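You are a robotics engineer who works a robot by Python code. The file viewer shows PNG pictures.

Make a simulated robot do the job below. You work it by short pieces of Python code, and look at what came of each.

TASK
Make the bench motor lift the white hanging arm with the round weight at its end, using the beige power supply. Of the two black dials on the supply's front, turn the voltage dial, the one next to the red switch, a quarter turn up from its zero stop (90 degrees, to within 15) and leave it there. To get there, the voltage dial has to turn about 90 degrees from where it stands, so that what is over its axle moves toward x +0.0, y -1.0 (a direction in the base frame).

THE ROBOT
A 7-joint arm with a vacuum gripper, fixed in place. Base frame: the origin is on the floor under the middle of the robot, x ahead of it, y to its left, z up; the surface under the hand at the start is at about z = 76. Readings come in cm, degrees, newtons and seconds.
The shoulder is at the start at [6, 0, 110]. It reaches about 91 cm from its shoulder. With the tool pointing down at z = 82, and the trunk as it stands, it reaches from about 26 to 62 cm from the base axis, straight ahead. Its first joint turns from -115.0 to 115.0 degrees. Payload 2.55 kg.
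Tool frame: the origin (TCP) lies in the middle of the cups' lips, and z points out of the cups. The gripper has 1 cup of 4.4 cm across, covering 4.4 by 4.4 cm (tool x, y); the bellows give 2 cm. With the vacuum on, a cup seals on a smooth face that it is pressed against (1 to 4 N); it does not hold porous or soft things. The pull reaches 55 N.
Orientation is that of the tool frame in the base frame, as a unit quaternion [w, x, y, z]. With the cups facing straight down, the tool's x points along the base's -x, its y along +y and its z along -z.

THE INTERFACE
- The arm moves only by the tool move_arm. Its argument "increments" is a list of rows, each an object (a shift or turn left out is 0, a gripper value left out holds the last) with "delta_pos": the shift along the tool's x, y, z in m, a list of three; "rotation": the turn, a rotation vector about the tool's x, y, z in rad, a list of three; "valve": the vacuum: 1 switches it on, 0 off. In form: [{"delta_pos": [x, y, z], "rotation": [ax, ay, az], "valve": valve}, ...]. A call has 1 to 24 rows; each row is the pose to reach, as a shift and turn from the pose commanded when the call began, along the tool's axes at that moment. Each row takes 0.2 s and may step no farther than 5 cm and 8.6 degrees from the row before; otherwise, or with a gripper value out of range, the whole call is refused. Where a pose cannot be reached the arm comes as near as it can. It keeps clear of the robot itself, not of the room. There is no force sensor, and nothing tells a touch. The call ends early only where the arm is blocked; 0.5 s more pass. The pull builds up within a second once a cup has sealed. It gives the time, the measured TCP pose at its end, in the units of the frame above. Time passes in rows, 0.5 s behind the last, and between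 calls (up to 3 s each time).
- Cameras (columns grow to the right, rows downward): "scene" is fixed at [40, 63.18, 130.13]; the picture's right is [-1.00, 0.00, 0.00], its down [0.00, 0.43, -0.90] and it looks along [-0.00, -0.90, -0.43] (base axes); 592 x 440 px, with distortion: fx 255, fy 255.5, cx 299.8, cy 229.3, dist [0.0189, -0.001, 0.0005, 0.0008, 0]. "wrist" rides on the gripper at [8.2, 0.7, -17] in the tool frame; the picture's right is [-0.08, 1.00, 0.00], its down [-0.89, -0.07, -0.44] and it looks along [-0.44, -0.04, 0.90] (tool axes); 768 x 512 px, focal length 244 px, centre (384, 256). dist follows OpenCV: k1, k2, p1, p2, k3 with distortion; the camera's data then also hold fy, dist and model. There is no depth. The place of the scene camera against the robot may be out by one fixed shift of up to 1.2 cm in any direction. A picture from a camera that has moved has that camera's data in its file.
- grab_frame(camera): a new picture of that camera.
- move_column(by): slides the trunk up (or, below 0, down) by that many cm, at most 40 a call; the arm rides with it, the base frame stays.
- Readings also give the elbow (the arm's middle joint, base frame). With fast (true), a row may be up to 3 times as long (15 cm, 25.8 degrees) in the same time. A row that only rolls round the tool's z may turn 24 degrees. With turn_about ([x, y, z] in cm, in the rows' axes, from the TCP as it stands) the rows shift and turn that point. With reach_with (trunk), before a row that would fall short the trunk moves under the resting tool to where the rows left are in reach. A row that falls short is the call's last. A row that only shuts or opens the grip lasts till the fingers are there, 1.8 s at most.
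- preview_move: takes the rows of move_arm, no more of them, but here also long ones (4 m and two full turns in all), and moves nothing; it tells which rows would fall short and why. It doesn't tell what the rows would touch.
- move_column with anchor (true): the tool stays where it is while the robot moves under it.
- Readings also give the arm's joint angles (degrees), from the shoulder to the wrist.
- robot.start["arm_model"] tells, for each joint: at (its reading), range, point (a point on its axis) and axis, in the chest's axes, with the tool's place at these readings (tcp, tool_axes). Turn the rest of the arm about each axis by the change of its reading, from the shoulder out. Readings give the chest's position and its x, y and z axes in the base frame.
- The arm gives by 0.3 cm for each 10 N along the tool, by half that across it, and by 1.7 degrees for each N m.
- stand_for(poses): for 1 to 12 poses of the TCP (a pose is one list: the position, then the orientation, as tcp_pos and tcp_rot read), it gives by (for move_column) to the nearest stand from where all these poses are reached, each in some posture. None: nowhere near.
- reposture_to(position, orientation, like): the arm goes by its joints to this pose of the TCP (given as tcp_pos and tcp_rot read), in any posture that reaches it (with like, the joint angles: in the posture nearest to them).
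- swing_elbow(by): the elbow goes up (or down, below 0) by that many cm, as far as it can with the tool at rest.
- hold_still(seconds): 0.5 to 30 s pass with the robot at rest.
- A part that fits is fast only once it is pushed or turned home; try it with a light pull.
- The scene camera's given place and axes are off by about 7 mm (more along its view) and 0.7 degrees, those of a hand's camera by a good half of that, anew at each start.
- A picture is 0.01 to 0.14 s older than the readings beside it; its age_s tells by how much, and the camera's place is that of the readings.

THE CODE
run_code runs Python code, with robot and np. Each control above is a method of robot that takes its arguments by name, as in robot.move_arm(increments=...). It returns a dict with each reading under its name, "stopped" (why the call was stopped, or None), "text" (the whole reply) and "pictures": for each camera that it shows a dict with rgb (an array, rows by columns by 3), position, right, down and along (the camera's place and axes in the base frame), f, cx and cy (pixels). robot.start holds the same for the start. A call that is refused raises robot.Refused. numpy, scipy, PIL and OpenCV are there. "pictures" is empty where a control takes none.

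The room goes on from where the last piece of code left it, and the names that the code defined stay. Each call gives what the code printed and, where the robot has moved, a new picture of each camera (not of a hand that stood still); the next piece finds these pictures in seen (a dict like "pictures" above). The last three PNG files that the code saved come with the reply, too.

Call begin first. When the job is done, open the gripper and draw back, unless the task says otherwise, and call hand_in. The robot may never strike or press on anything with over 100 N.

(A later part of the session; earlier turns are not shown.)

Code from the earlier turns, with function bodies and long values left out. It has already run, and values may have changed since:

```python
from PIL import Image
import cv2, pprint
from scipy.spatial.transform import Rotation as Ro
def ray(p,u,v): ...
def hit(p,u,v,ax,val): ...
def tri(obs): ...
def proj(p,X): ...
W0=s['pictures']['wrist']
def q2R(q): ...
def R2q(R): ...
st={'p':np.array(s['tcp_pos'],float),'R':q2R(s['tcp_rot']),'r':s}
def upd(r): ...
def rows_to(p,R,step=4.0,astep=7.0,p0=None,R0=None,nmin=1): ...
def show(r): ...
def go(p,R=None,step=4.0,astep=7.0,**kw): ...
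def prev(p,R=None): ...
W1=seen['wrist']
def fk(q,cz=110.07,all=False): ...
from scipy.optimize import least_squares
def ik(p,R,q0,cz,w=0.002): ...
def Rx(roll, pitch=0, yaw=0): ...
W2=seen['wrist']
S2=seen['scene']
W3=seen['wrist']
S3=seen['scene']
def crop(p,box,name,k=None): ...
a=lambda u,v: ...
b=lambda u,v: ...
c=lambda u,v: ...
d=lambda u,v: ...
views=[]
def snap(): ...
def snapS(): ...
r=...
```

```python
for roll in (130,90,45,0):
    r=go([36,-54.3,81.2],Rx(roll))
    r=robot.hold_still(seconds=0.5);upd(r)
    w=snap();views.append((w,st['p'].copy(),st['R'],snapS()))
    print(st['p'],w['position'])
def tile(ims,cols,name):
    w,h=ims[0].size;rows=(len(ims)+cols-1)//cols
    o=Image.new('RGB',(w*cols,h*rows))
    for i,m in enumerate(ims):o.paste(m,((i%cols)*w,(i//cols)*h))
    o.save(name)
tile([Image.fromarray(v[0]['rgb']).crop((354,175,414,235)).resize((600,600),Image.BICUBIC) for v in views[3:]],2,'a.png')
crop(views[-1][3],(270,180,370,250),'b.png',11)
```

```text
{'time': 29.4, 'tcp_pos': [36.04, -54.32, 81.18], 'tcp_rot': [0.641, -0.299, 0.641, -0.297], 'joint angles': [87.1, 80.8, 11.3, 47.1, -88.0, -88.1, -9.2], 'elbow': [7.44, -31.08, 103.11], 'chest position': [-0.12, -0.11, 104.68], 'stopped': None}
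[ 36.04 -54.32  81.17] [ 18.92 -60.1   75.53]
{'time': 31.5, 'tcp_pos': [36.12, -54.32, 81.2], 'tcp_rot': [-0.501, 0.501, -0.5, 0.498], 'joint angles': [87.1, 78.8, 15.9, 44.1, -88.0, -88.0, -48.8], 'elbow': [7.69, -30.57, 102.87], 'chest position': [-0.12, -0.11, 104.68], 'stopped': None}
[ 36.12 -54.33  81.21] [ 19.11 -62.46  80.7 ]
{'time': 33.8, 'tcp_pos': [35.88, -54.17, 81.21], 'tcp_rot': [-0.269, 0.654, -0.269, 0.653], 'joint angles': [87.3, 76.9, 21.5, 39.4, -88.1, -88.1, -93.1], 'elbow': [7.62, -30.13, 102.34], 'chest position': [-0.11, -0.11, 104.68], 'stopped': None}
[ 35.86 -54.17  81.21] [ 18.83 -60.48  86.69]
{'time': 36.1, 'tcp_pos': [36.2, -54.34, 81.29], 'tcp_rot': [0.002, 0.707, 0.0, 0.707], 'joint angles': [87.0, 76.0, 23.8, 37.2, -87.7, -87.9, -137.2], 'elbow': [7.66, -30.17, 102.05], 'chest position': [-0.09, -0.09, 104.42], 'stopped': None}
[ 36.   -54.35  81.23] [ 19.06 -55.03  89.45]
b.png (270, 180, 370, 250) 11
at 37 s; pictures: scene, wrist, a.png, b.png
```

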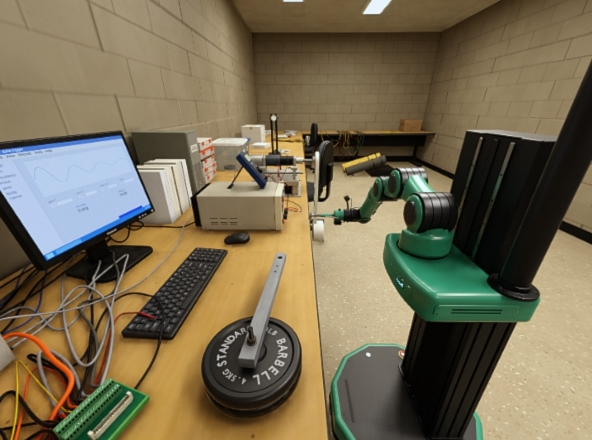

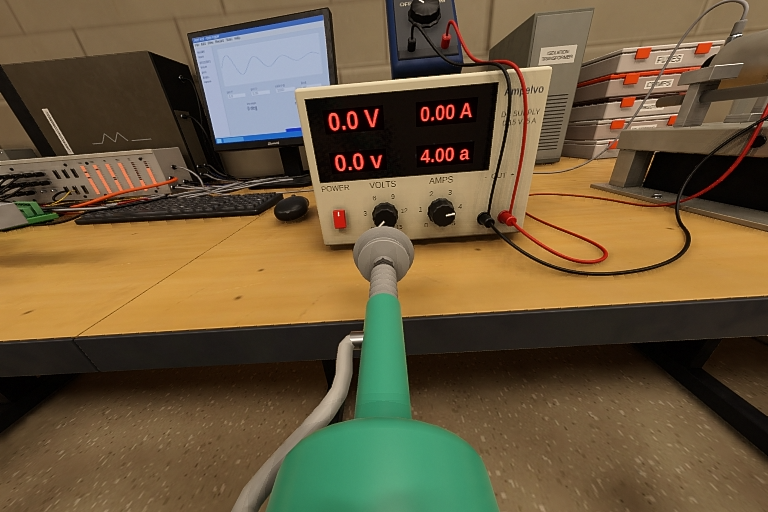

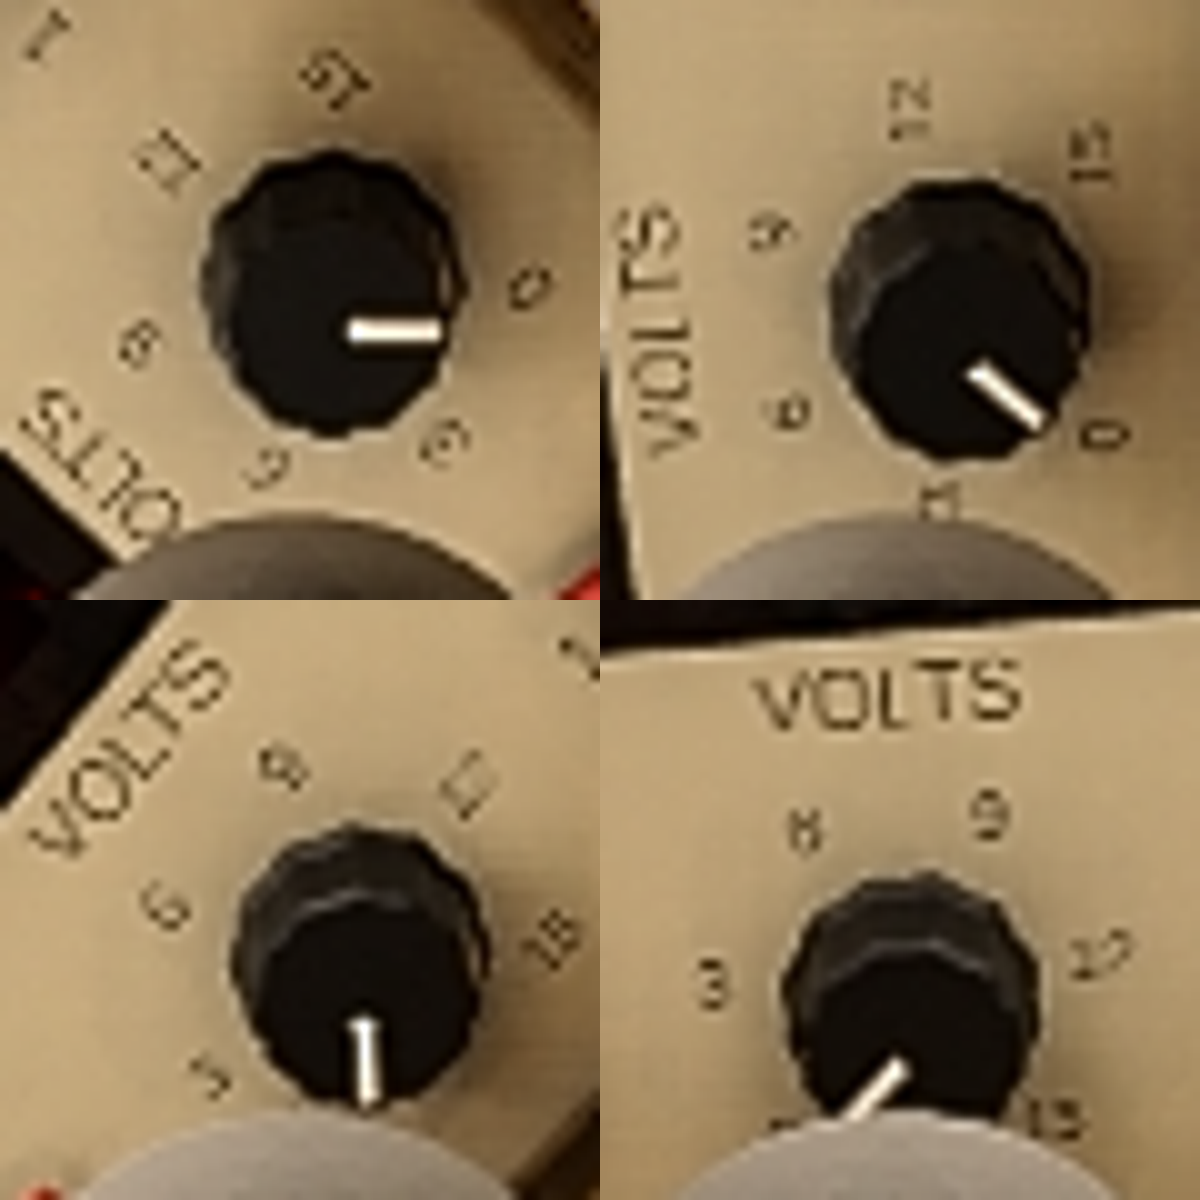

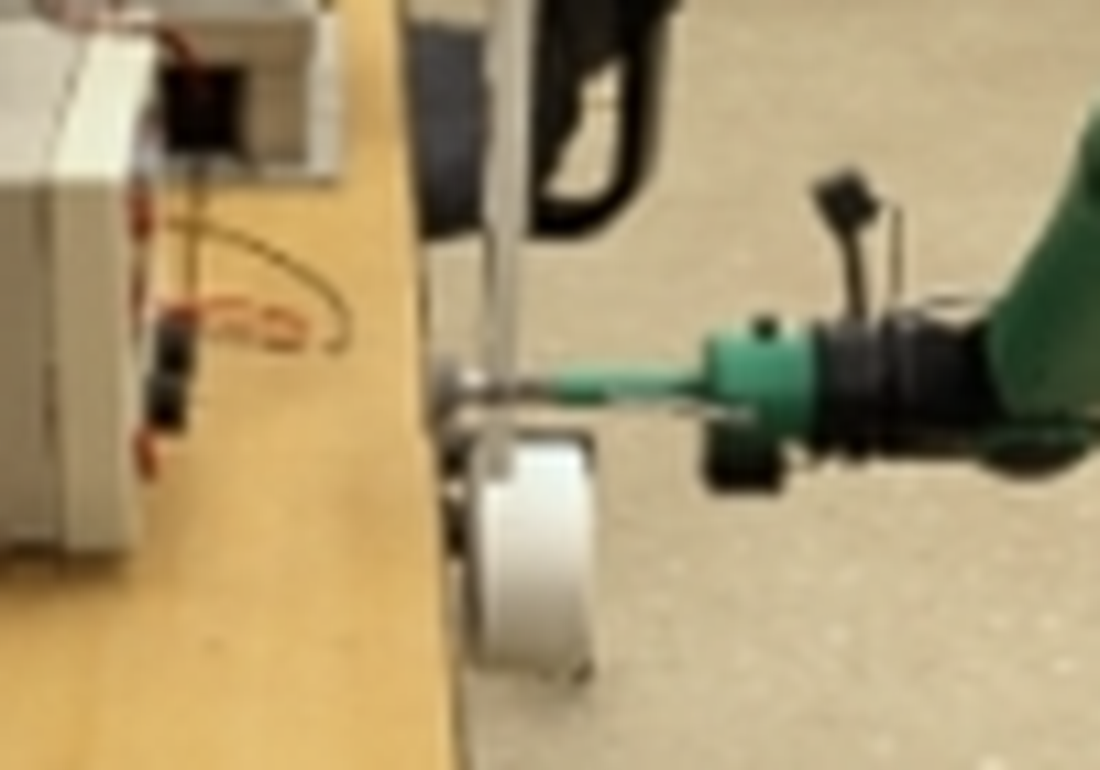

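```python
V=[v[0] for v in views[3:]]
T=lambda i,u,v:(V[i],354+(u%600)/10,175+(v%600)/10)
F={
'in':[T(0,348,330),T(1,972,369),T(2,364,1017),T(3,905,1063),a(497,452),b(480,370),c(505,620),d(222,255)],
'tip':[T(0,442,330),T(1,1043,424),T(2,370,1105),a(442,497),b(440,392),c(543,614),d(290,243)],
'6':[T(0,266,468),T(1,787,412),T(2,166,908),T(3,806,831),a(397,248),b(403,191)],
'9':[T(0,138,343),T(1,773,232),T(2,284,768),T(3,990,814),a(547,238),b(516,190)],
'12':[T(0,169,160),T(1,910,108),T(2,465,785),T(3,1100,955),a(623,331),b(560,240)],
'3':[T(0,445,443),T(1,940,498),T(2,211,1076),T(3,714,982),a(307,352),b(335,245)],
'0':[T(0,530,290),T(1,1105,435),a(348,460),b(360,300)],
'15':[T(0,335,80),T(1,1090,152),T(2,552,940),T(3,1055,1118)],
'sw':[a(107,370),b(188,281),c(660,660),d(460,318)],
'edge':[(W0,226,103),(W1,303,130),(W3,183,447),(V[3],74,338)],
}
def corr(p,x):
    M=np.array([p['right'],p['down'],p['along']]).T
    M2=M@Ro.from_rotvec(np.radians(x[3:6])).as_matrix()
    q=dict(p);q['position']=p['position']+M@x[:3];q['right'],q['down'],q['along']=M2.T;return q
keys=list(F)
X0=np.array([tri(F[k])[0] for k in keys])
def res(x):
    o=[]
    for k,X in zip(keys,x[6:].reshape(-1,3)):
        for p,u,v in F[k]: o+=list(proj(corr(p,x),X)-[u,v])
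    return np.r_[np.array(o)/0.7,x[:3]/0.3,x[3:6]/0.3]
o=least_squares(res,np.r_[np.zeros(6),X0.ravel()],loss='soft_l1');CX=o.x[:6]
print(CX,np.std(o.fun))
PX=dict(zip(keys,o.x[6:].reshape(-1,3)))
for k,x0 in zip(keys,X0):print(k,x0,PX[k])
pc=corr(V[3],CX);print('tcp px',proj(pc,views[-1][1]),proj(V[3],views[-1][1]))
print('label centre',np.mean([PX[k] for k in ['0','3','6','9','12','15']],0))
# face centres
for i,(u,v) in enumerate([(337,329),(963,357),(364,1003),(913,1055)]):
    p,uu,vv=T(i,u,v);print(hit(corr(p,CX),uu,vv,0,PX['in'][0]))
# panel yaw from the bottom edge / top edge
print(hit(pc,327,244,2,76.5),hit(pc,525,231,2,76.5))
print('display corners',tri([(corr(V[3],CX),305,99),(corr(W3,CX),394,191),(corr(views[2][0],CX),320,264)]),tri([(corr(V[3],CX),501,83),(corr(W3,CX),587,176),(corr(views[2][0],CX),286,95)]))
```

```text
[-0.19  0.16  0.73  0.47  0.31 -0.14] 0.7326492113174086
in [ 46.08 -54.51  80.58] [ 46.54 -54.31  80.45]
tip [ 46.1  -53.8   79.84] [ 46.54 -53.59  79.75]
6 [ 48.19 -53.43  82.73] [ 48.69 -53.33  82.71]
9 [ 48.15 -55.66  82.72] [ 48.64 -55.54  82.72]
12 [ 48.19 -56.9   80.91] [ 48.71 -56.79  80.93]
3 [ 48.22 -52.13  80.94] [ 48.73 -52.04  80.94]
0 [ 48.2  -52.79  78.79] [ 48.73 -52.68  78.89]
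15 [ 48.9  -56.19  78.77] [ 48.66 -56.13  78.89]
sw [ 47.47 -48.96  81.75] [ 48.02 -48.86  81.33]
edge [ 34.65 -27.93  76.35] [ 35.14 -28.    76.07]
tcp px [384.64 254.11] [383.38 254.38]
label centre [ 48.69 -54.42  80.85]
[ 46.54 -54.34  80.51]
[ 46.54 -54.5   80.62]
[ 46.54 -54.47  80.58]
[ 46.54 -54.46  80.47]
[ 50.53 -46.17  76.5 ] [ 49.93 -72.71  76.5 ]
display corners (array([ 48.81, -47.3 ,  93.17]), [0.05, 0.07, 0.11]) (array([ 48.75, -66.64,  93.06]), [0.28, 0.14, 0.16])
at 37 s; pictures: none, as the robot has not moved
```

```python
DY,DZ=-54.43,80.56
r=go([38,DY,DZ+0.3],Rx(60))
r=go([42,DY,DZ],Rx(60),step=2)
r=go([44.5,DY,DZ],Rx(60),step=1)
r=robot.hold_still(seconds=0.5);upd(r);show(r)
Wa=snap();Sa=snapS()
crop(Sa,(270,180,370,250),'b.png',11)
crop(Wa,(300,150,480,330),'a.png',6)
```

```text
{'time': 38.8, 'tcp_pos': [37.96, -54.48, 80.9], 'tcp_rot': [-0.354, 0.613, -0.353, 0.612], 'joint angles': [85.0, 79.8, 16.2, 41.7, -86.4, -86.7, -78.0], 'elbow': [9.01, -30.35, 102.02], 'chest position': [-0.08, -0.09, 104.42], 'stopped': None}
{'time': 39.8, 'tcp_pos': [41.81, -54.43, 80.42], 'tcp_rot': [-0.353, 0.613, -0.353, 0.613], 'joint angles': [81.0, 82.3, 14.9, 39.2, -83.5, -83.8, -76.9], 'elbow': [10.78, -30.46, 100.91], 'chest position': [-0.05, -0.09, 104.42], 'stopped': None}
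{'time': 40.8, 'tcp_pos': [44.77, -54.47, 80.51], 'tcp_rot': [-0.353, 0.613, -0.353, 0.613], 'joint angles': [78.2, 83.9, 13.6, 37.3, -81.7, -81.7, -75.7], 'elbow': [12.42, -30.06, 100.81], 'chest position': [-0.05, -0.09, 104.42], 'stopped': None}
{'time': 41.3, 'tcp_pos': [44.78, -54.45, 80.53], 'tcp_rot': [-0.352, 0.613, -0.352, 0.613], 'joint angles': [78.2, 83.8, 13.8, 37.5, -81.6, -81.7, -75.9], 'elbow': [12.42, -30.06, 100.81], 'chest position': [-0.05, -0.09, 104.42], 'stopped': None}
b.png (270, 180, 370, 250) 11
a.png (300, 150, 480, 330) 6
at 41 s; pictures: scene, wrist, b.png, a.png
```

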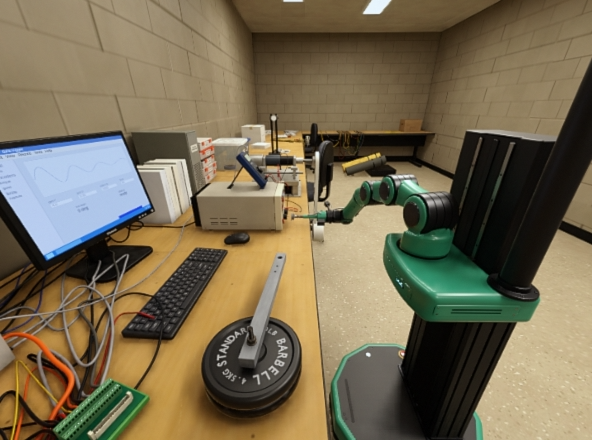

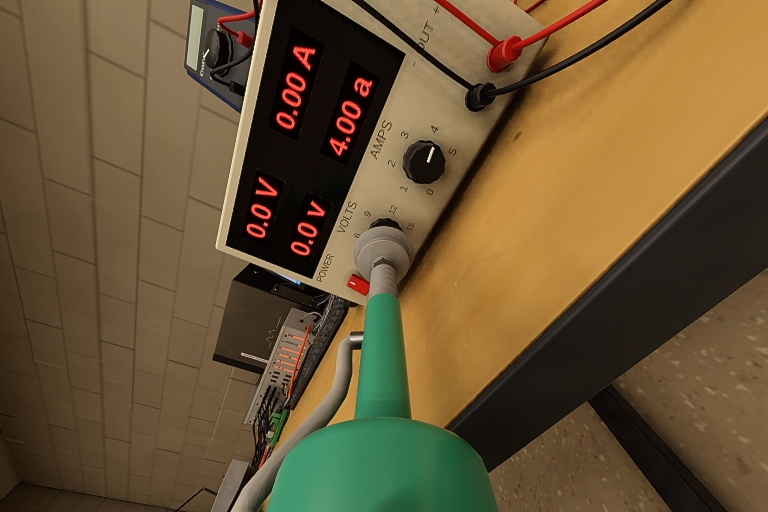

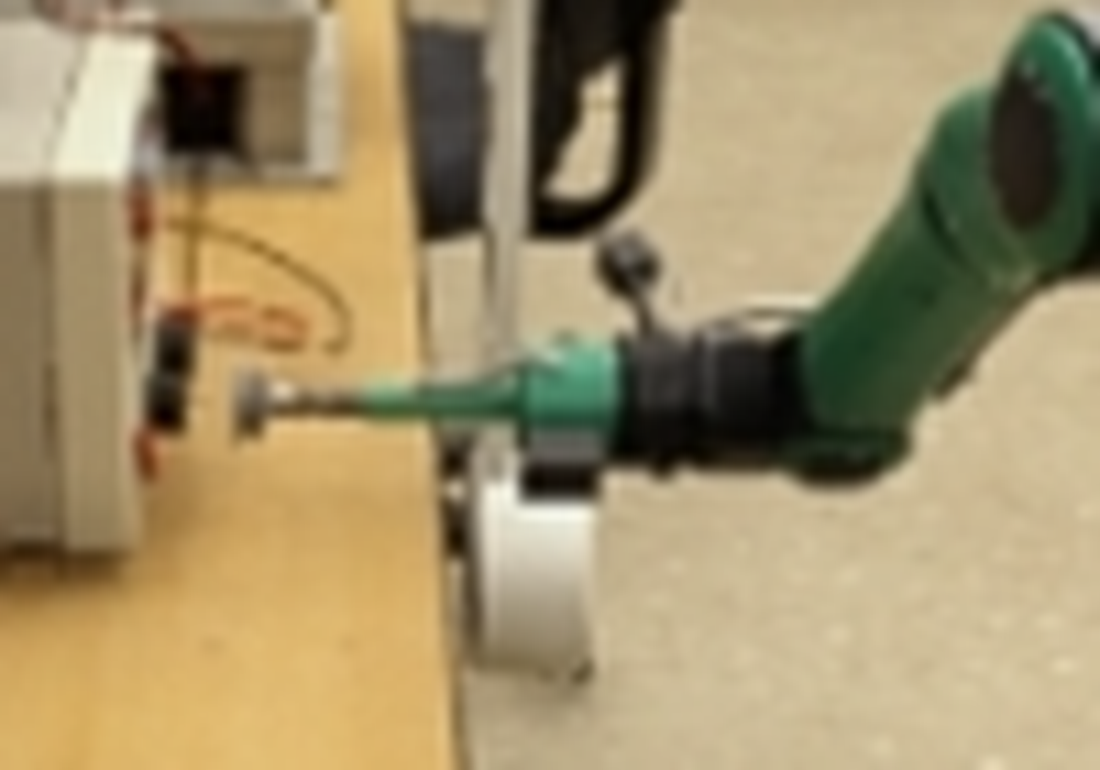

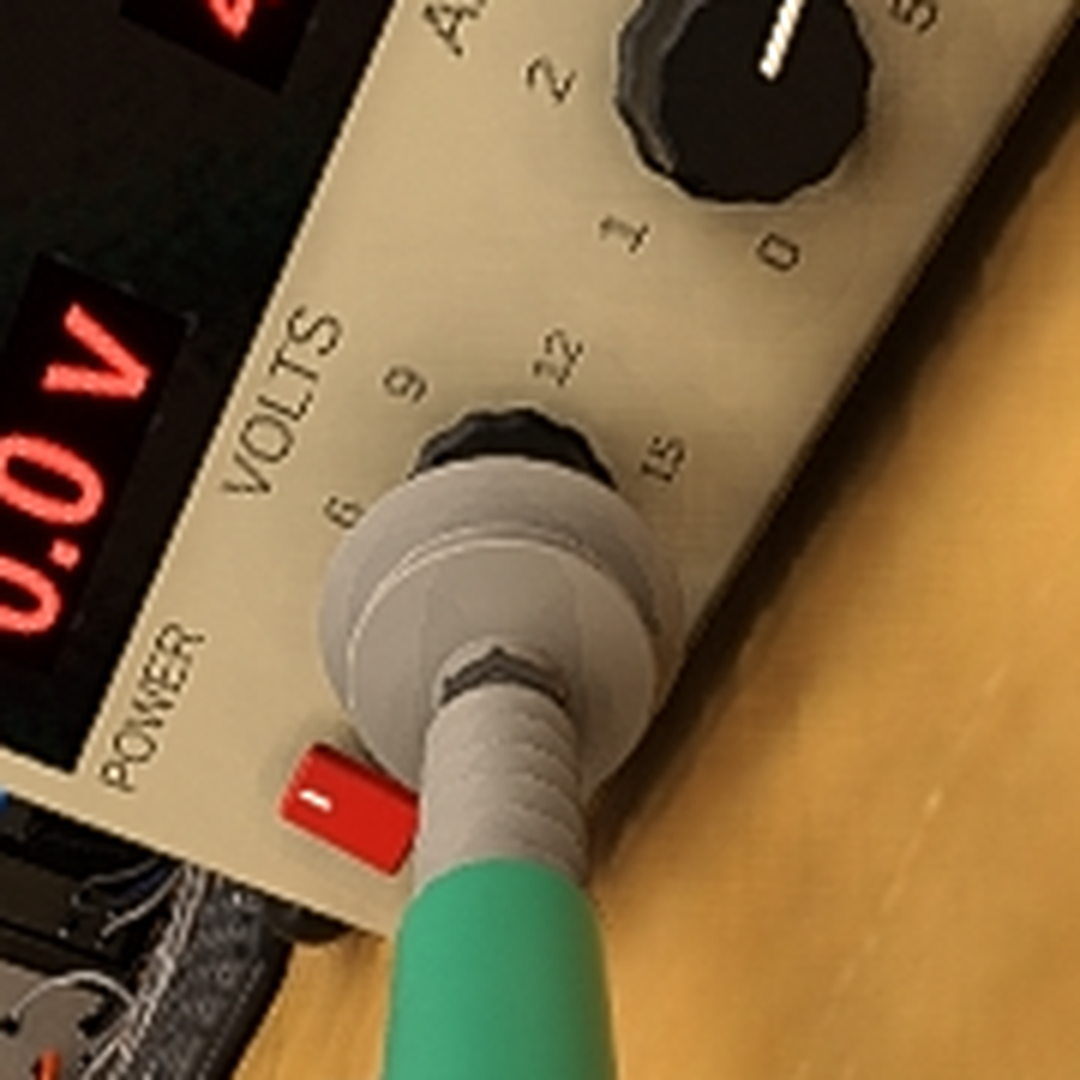

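```python
def rel(dz=0,roll=0,dx=0,dy=0,n=2,valve=None):
    rows=[{'delta_pos':[dx*i/n/100,dy*i/n/100,dz*i/n/100],'rotation':[0,0,np.radians(roll)*i/n]} for i in range(1,n+1)]
    if valve is not None:
        for x in rows:x['valve']=valve
    r=robot.move_arm(increments=rows);upd(r);return r
g0=cv2.cvtColor(Wa['rgb'],cv2.COLOR_RGB2GRAY)
tpl=g0[236:266,366:402]
def cupshift(w):
    g=cv2.cvtColor(w['rgb'],cv2.COLOR_RGB2GRAY)
    m=cv2.matchTemplate(g[226:300,356:412],tpl,cv2.TM_CCOEFF_NORMED);_,mx,_,l=cv2.minMaxLoc(m)
    return (l[0]-10,l[1]-10,round(mx,2))
ims=[]
for dz in (1.0,0.5,0.4,0.4):
    r=rel(dz);w=snap();print(st['p'],cupshift(w),r['stopped'])
    ims.append(Image.fromarray(w['rgb']).crop((334,200,434,310)).resize((500,550),Image.BICUBIC))
tile(ims,2,'a.png')
crop(snapS(),(270,180,370,250),'b.png',11)
```

```text
[ 45.79 -54.51  80.7 ] (0, 0, 1.0) None
[ 46.17 -54.58  80.67] (0, 0, 1.0) None
[ 46.57 -54.38  80.45] (0, 0, 1.0) None
[ 47.02 -54.49  80.58] (0, 0, 1.0) None
b.png (270, 180, 370, 250) 11
at 44 s; pictures: scene, wrist, a.png, b.png
```

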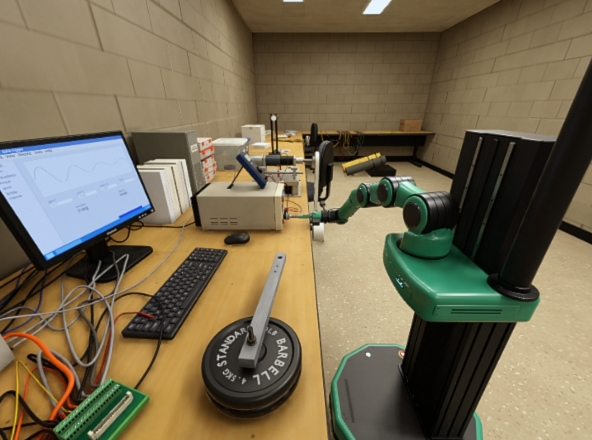

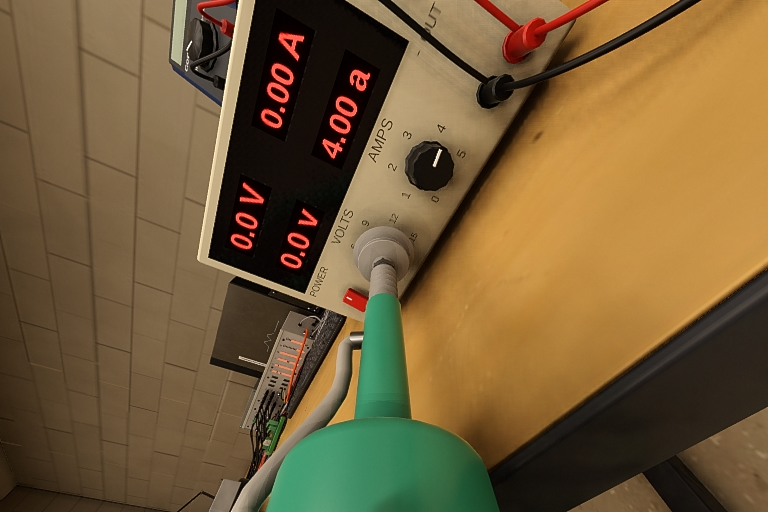

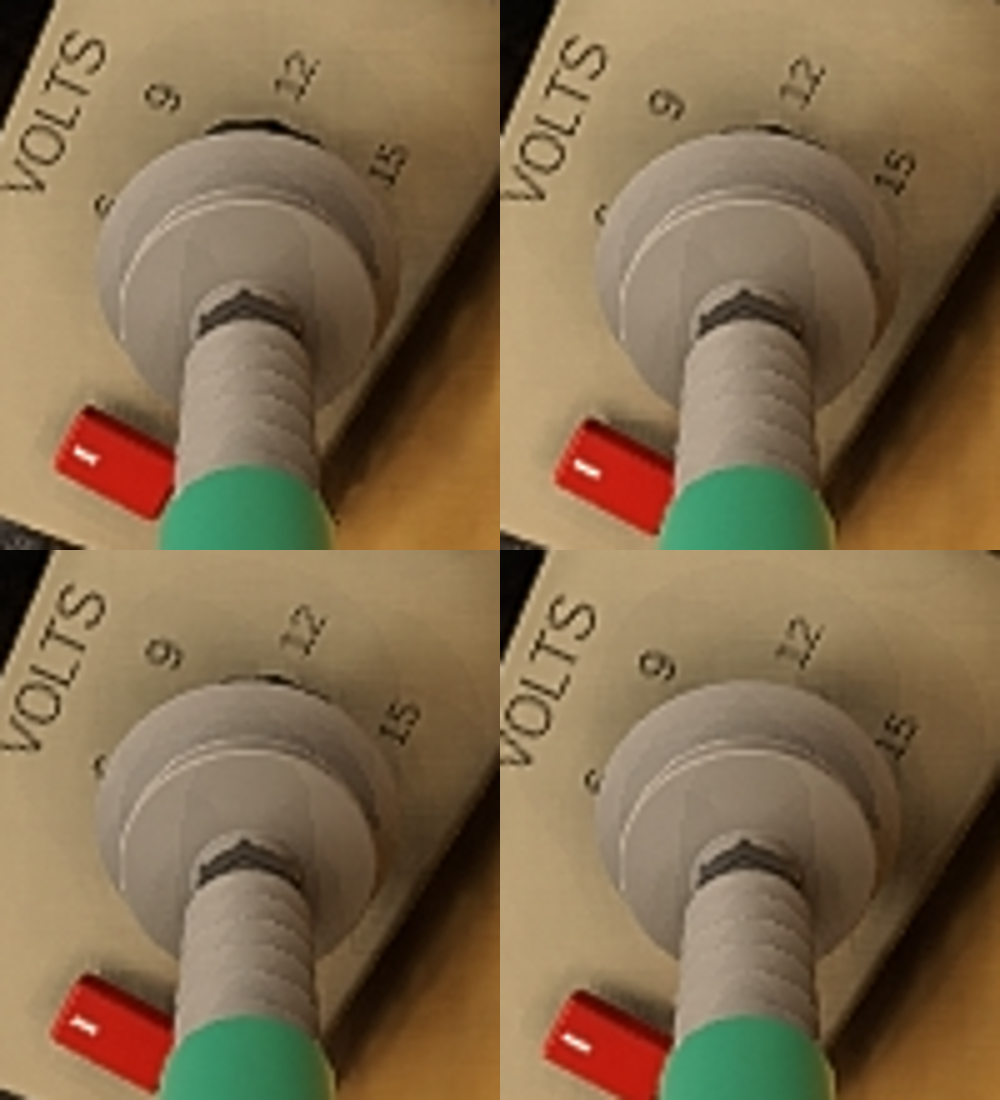

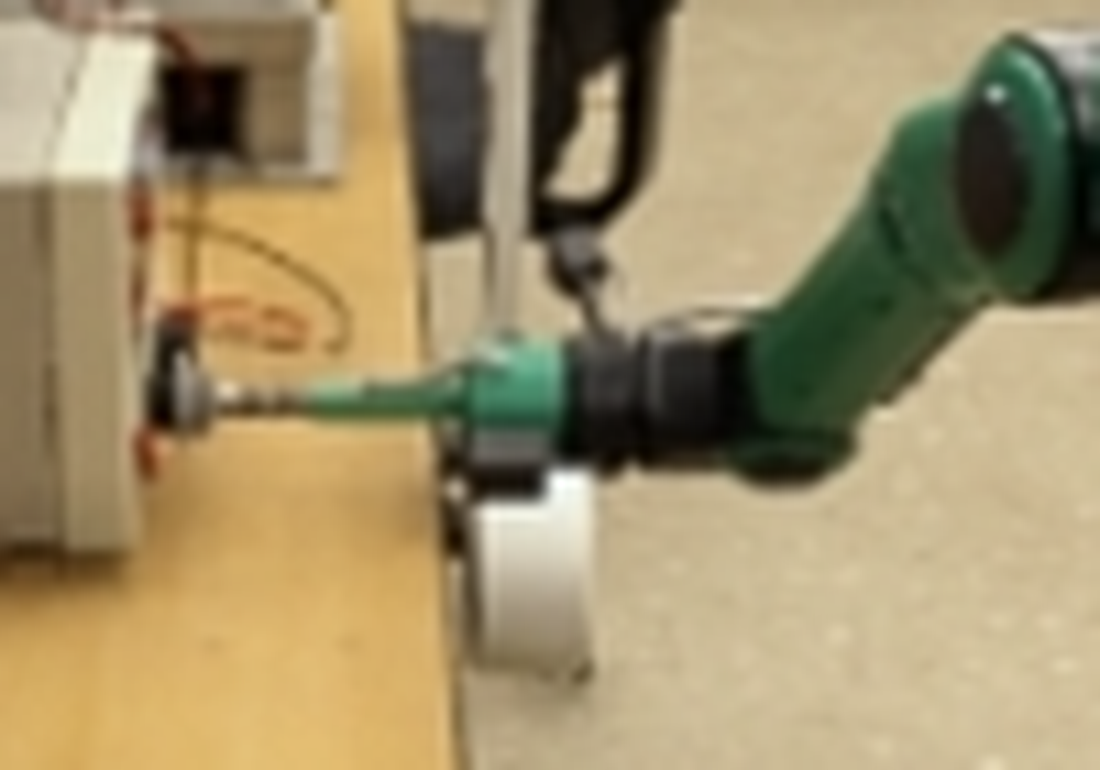

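```python
ims=[]
for dz in (0.3,0.3,0.3):
    r=rel(dz);w=snap();cs=cupshift(w);print(st['p'],cs,r['stopped'],r['joint angles'])
    ims.append(Image.fromarray(w['rgb']).crop((334,200,434,310)).resize((500,550),Image.BICUBIC))
    if cs[1]>=2:break
tile(ims,2,'a.png')
crop(snapS(),(270,180,370,250),'b.png',11)
```

```text
[ 47.39 -54.48  80.6 ] (0, 0, 1.0) None [75.5, 85.9, 12.2, 35.2, -80.0, -79.5, -74.4]
[ 47.83 -54.33  80.61] (0, 0, 0.99) None [75.1, 86.0, 12.0, 35.0, -79.8, -79.2, -74.3]
[ 47.96 -54.44  80.55] (0, 2, 0.97) None [74.8, 86.4, 11.8, 34.7, -79.6, -78.9, -74.1]
b.png (270, 180, 370, 250) 11
at 47 s; pictures: scene, wrist, a.png, b.png
```

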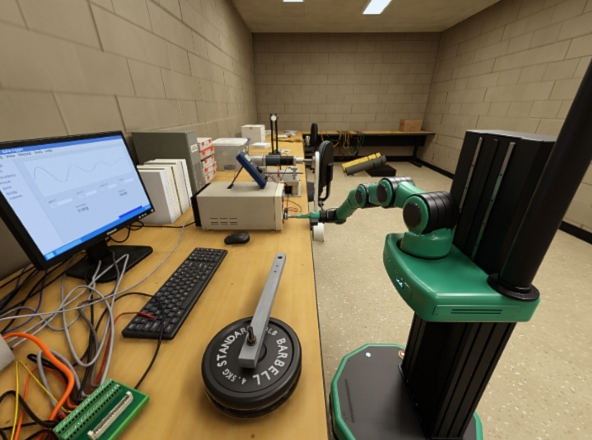

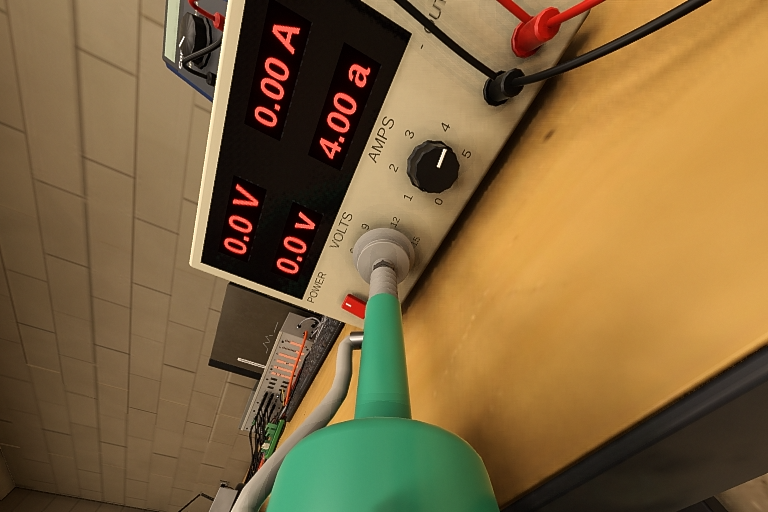

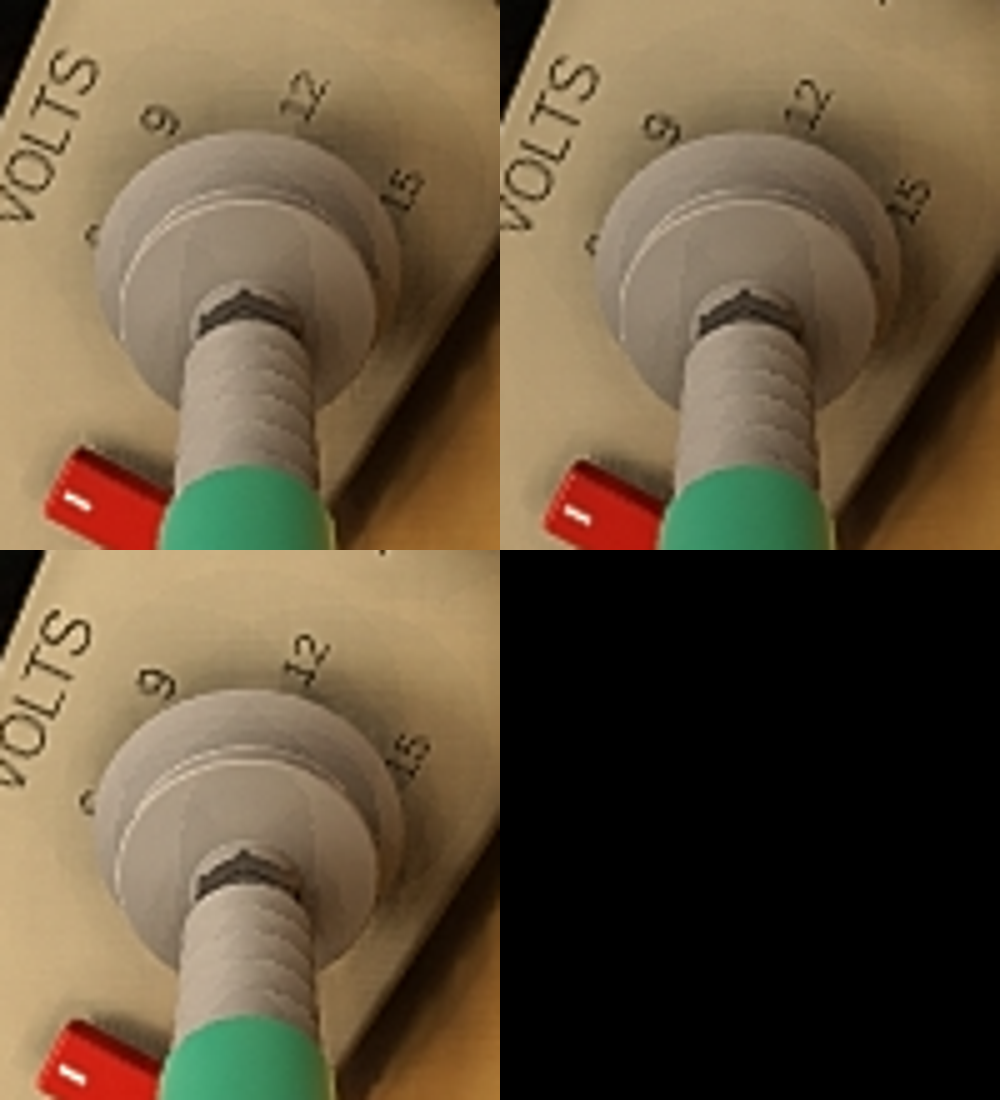

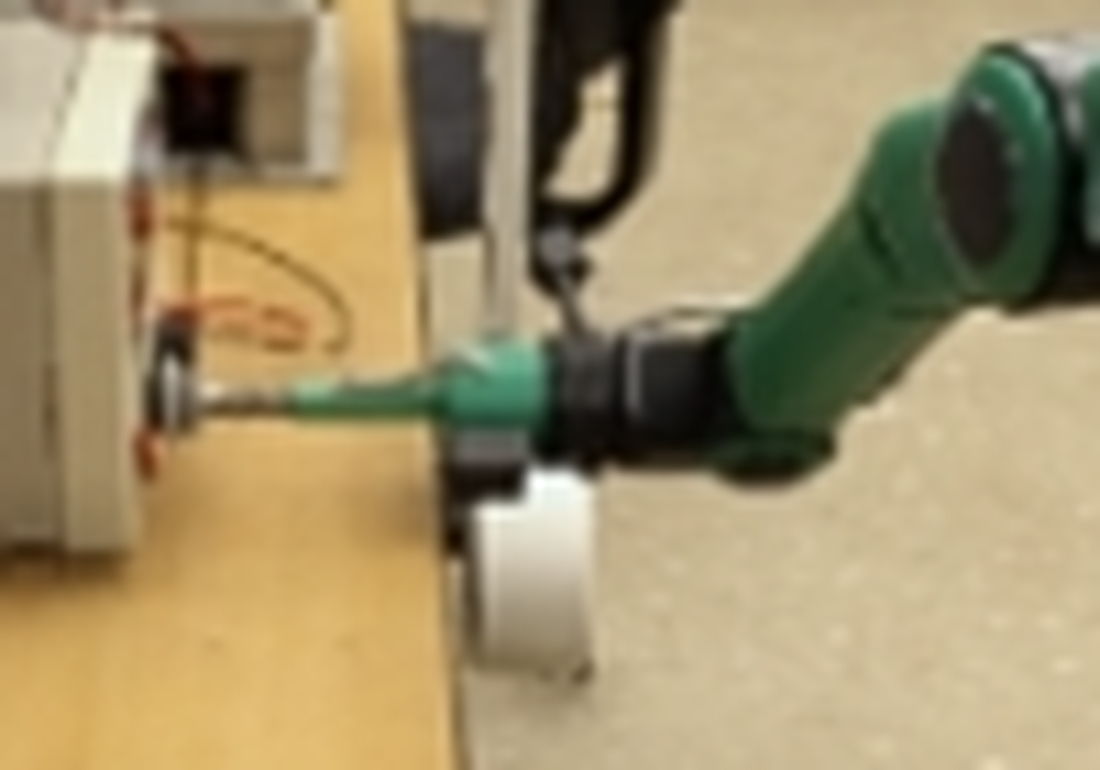

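```python
r=rel(0.6,n=3);w=snap();print(st['p'],cupshift(w),r['stopped'])
r=rel(roll=20,n=8);show(r)
r=robot.hold_still(seconds=1.5);upd(r)
w=snap();print(cupshift(w))
crop(snapS(),(260,130,380,260),'b.png',8)
```

```text
[ 48.45 -54.54  80.71] (0, 5, 0.9) None
{'time': 49.6, 'tcp_pos': [48.48, -54.38, 80.62], 'tcp_rot': [-0.454, 0.54, -0.455, 0.542], 'joint angles': [74.4, 87.2, 9.7, 36.5, -78.9, -78.6, -54.4], 'elbow': [14.28, -29.97, 99.89], 'chest position': [0.02, -0.1, 104.43], 'stopped': None}
(0, 5, 0.91)
b.png (260, 130, 380, 260) 8
at 51 s; pictures: scene, wrist, b.png
```

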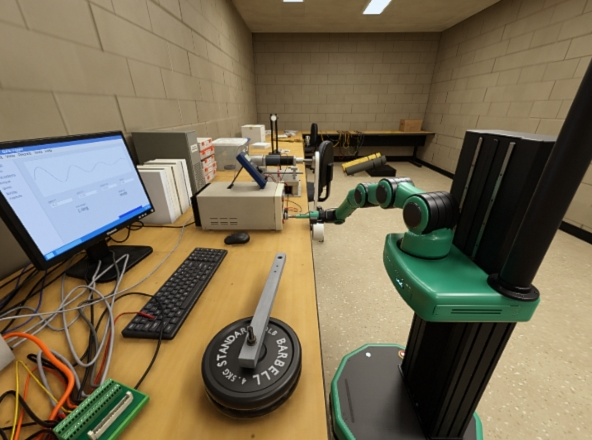

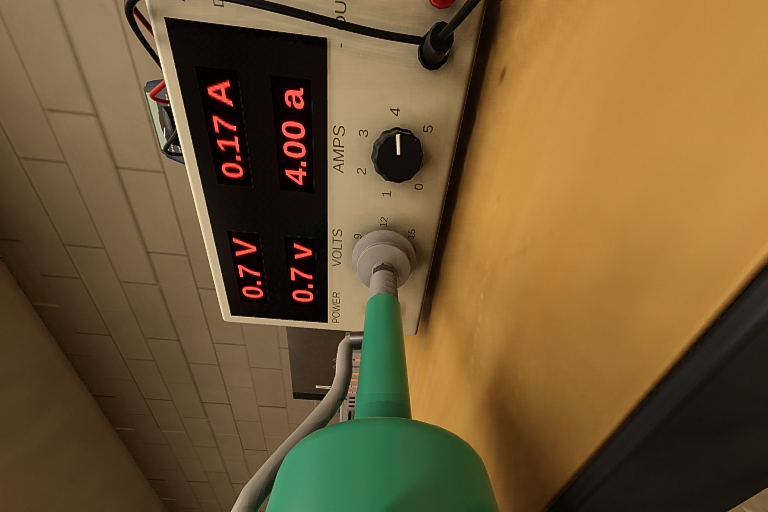

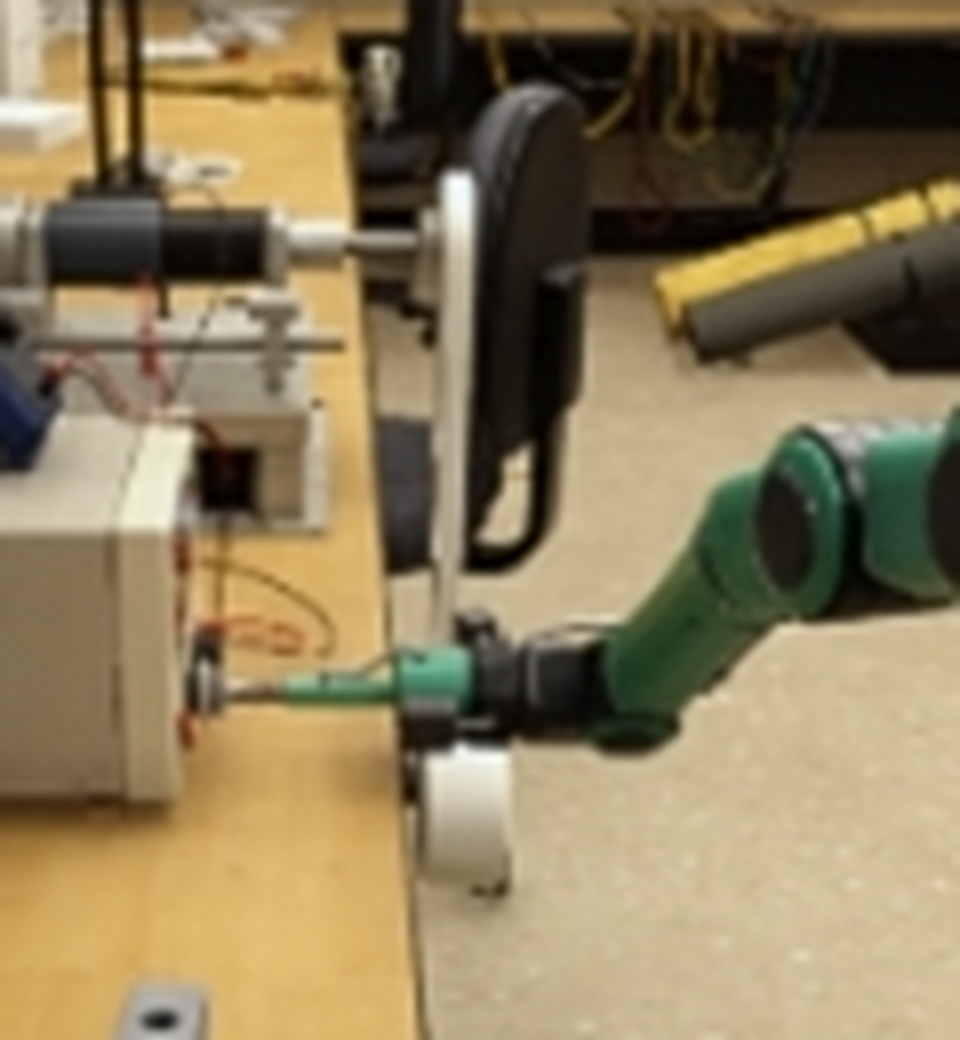

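```python
r=rel(0.3,n=2)
r=rel(roll=25,n=10);show(r)
r=robot.hold_still(seconds=1.5);upd(r)
w=snap();print(cupshift(w))
Sb=snapS()
tile([Image.fromarray(p['rgb']).crop((290,140,350,250)).resize((540,990),Image.LANCZOS) for p in (S2,Sb)],2,'b.png')
```

```text
{'time': 54.2, 'tcp_pos': [48.81, -54.47, 80.65], 'tcp_rot': [0.562, -0.43, 0.559, -0.432], 'joint angles': [74.1, 88.9, 6.7, 37.4, -78.9, -78.6, -29.3], 'elbow': [14.43, -29.99, 99.65], 'chest position': [0.01, -0.09, 104.43], 'stopped': None}
(0, 8, 0.85)
at 56 s; pictures: scene, wrist, b.png
```

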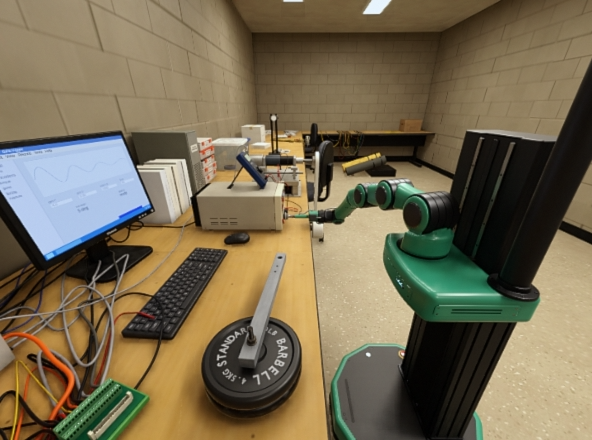

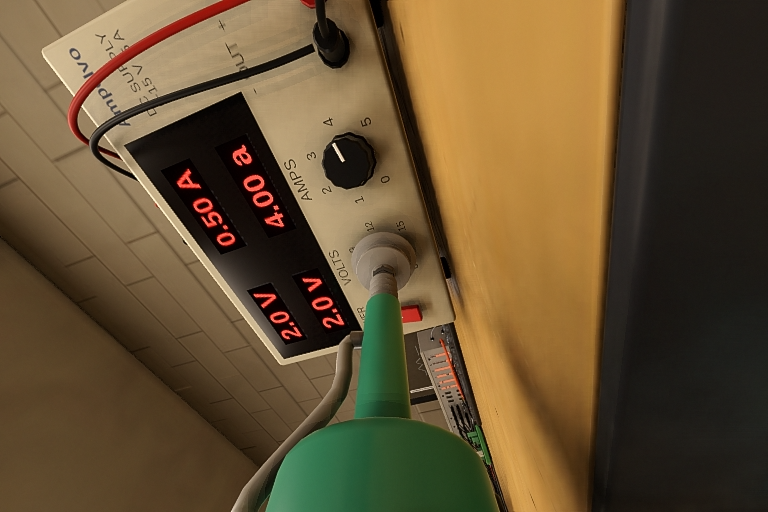

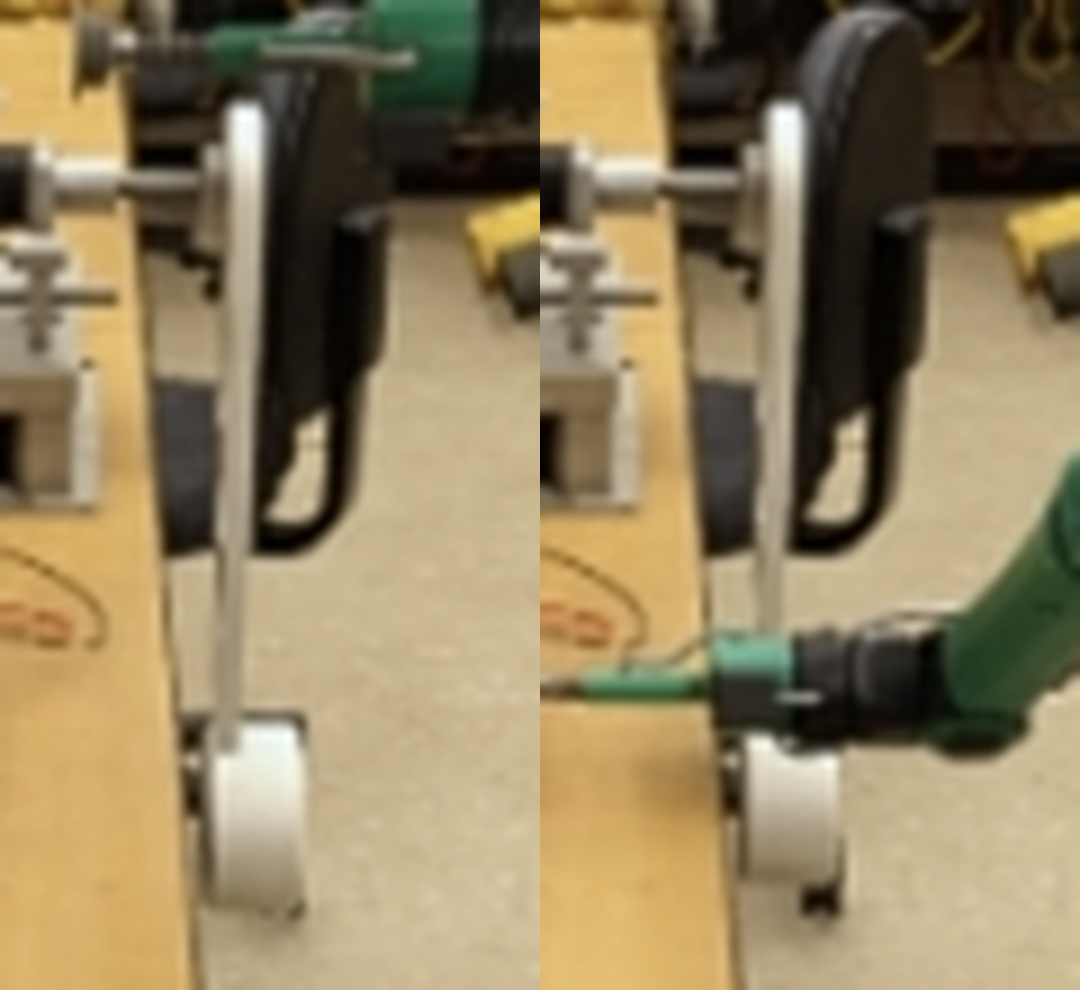

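```python
r=rel(roll=40,n=16);show(r)
r=robot.hold_still(seconds=1.5);upd(r)
w=snap();print(cupshift(w))
crop(snapS(),(260,130,380,260),'b.png',8)
```

```text
{'time': 59.1, 'tcp_pos': [48.73, -54.53, 80.8], 'tcp_rot': [0.675, -0.213, 0.673, -0.216], 'joint angles': [74.1, 90.1, 3.5, 39.9, -78.7, -78.7, 10.0], 'elbow': [14.52, -29.85, 100.05], 'chest position': [0.0, -0.1, 104.43], 'stopped': None}
(-9, 32, 0.64)
b.png (260, 130, 380, 260) 8
at 61 s; pictures: scene, wrist, b.png
```

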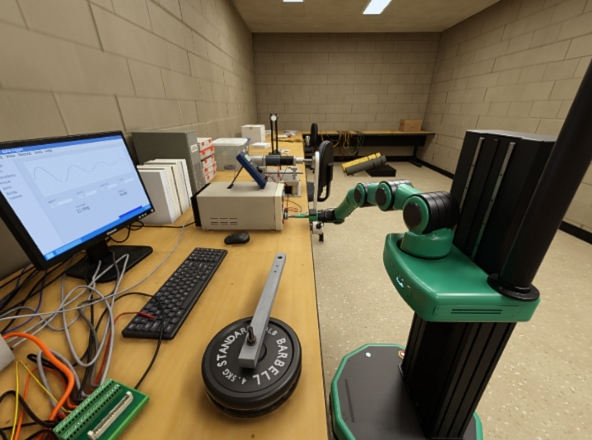

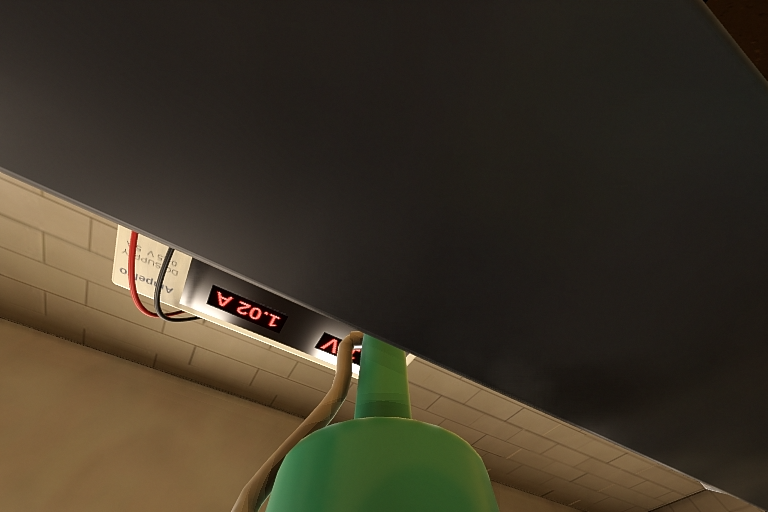

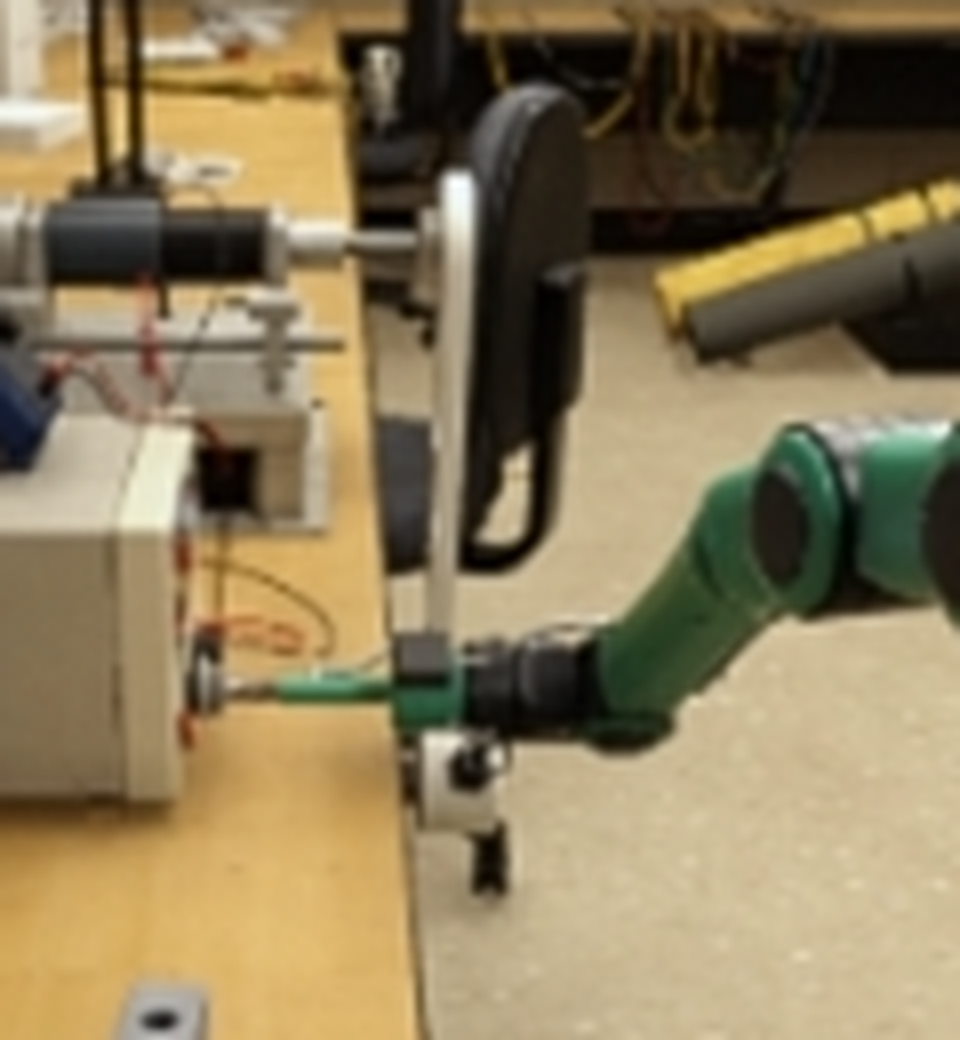

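```python
r=rel(roll=17.5,n=8);show(r)
r=robot.hold_still(seconds=1.0);upd(r)
w=snap();Image.fromarray(w['rgb']).save('a.png')
# draw straight back along the dial's axis
rows=[{'delta_pos':[0,0,-d/100]} for d in (0.4,0.8,1.2,1.8,2.6,4,6,8,10,12)]
r=robot.move_arm(increments=rows);upd(r);show(r)
```

```text
{'time': 62.6, 'tcp_pos': [48.63, -54.4, 80.62], 'tcp_rot': [0.699, -0.107, 0.698, -0.11], 'joint angles': [74.2, 90.0, 2.5, 41.5, -78.7, -78.6, 27.2], 'elbow': [14.62, -29.91, 100.11], 'chest position': [0.02, -0.12, 104.43], 'stopped': None}
{'time': 66.0, 'tcp_pos': [36.74, -54.6, 80.68], 'tcp_rot': [0.699, -0.107, 0.699, -0.109], 'joint angles': [86.3, 83.2, 7.2, 49.3, -87.1, -87.5, 22.5], 'elbow': [8.04, -31.33, 102.56], 'chest position': [0.01, -0.18, 104.39], 'stopped': None}
at 66 s; pictures: scene, wrist, a.png
```

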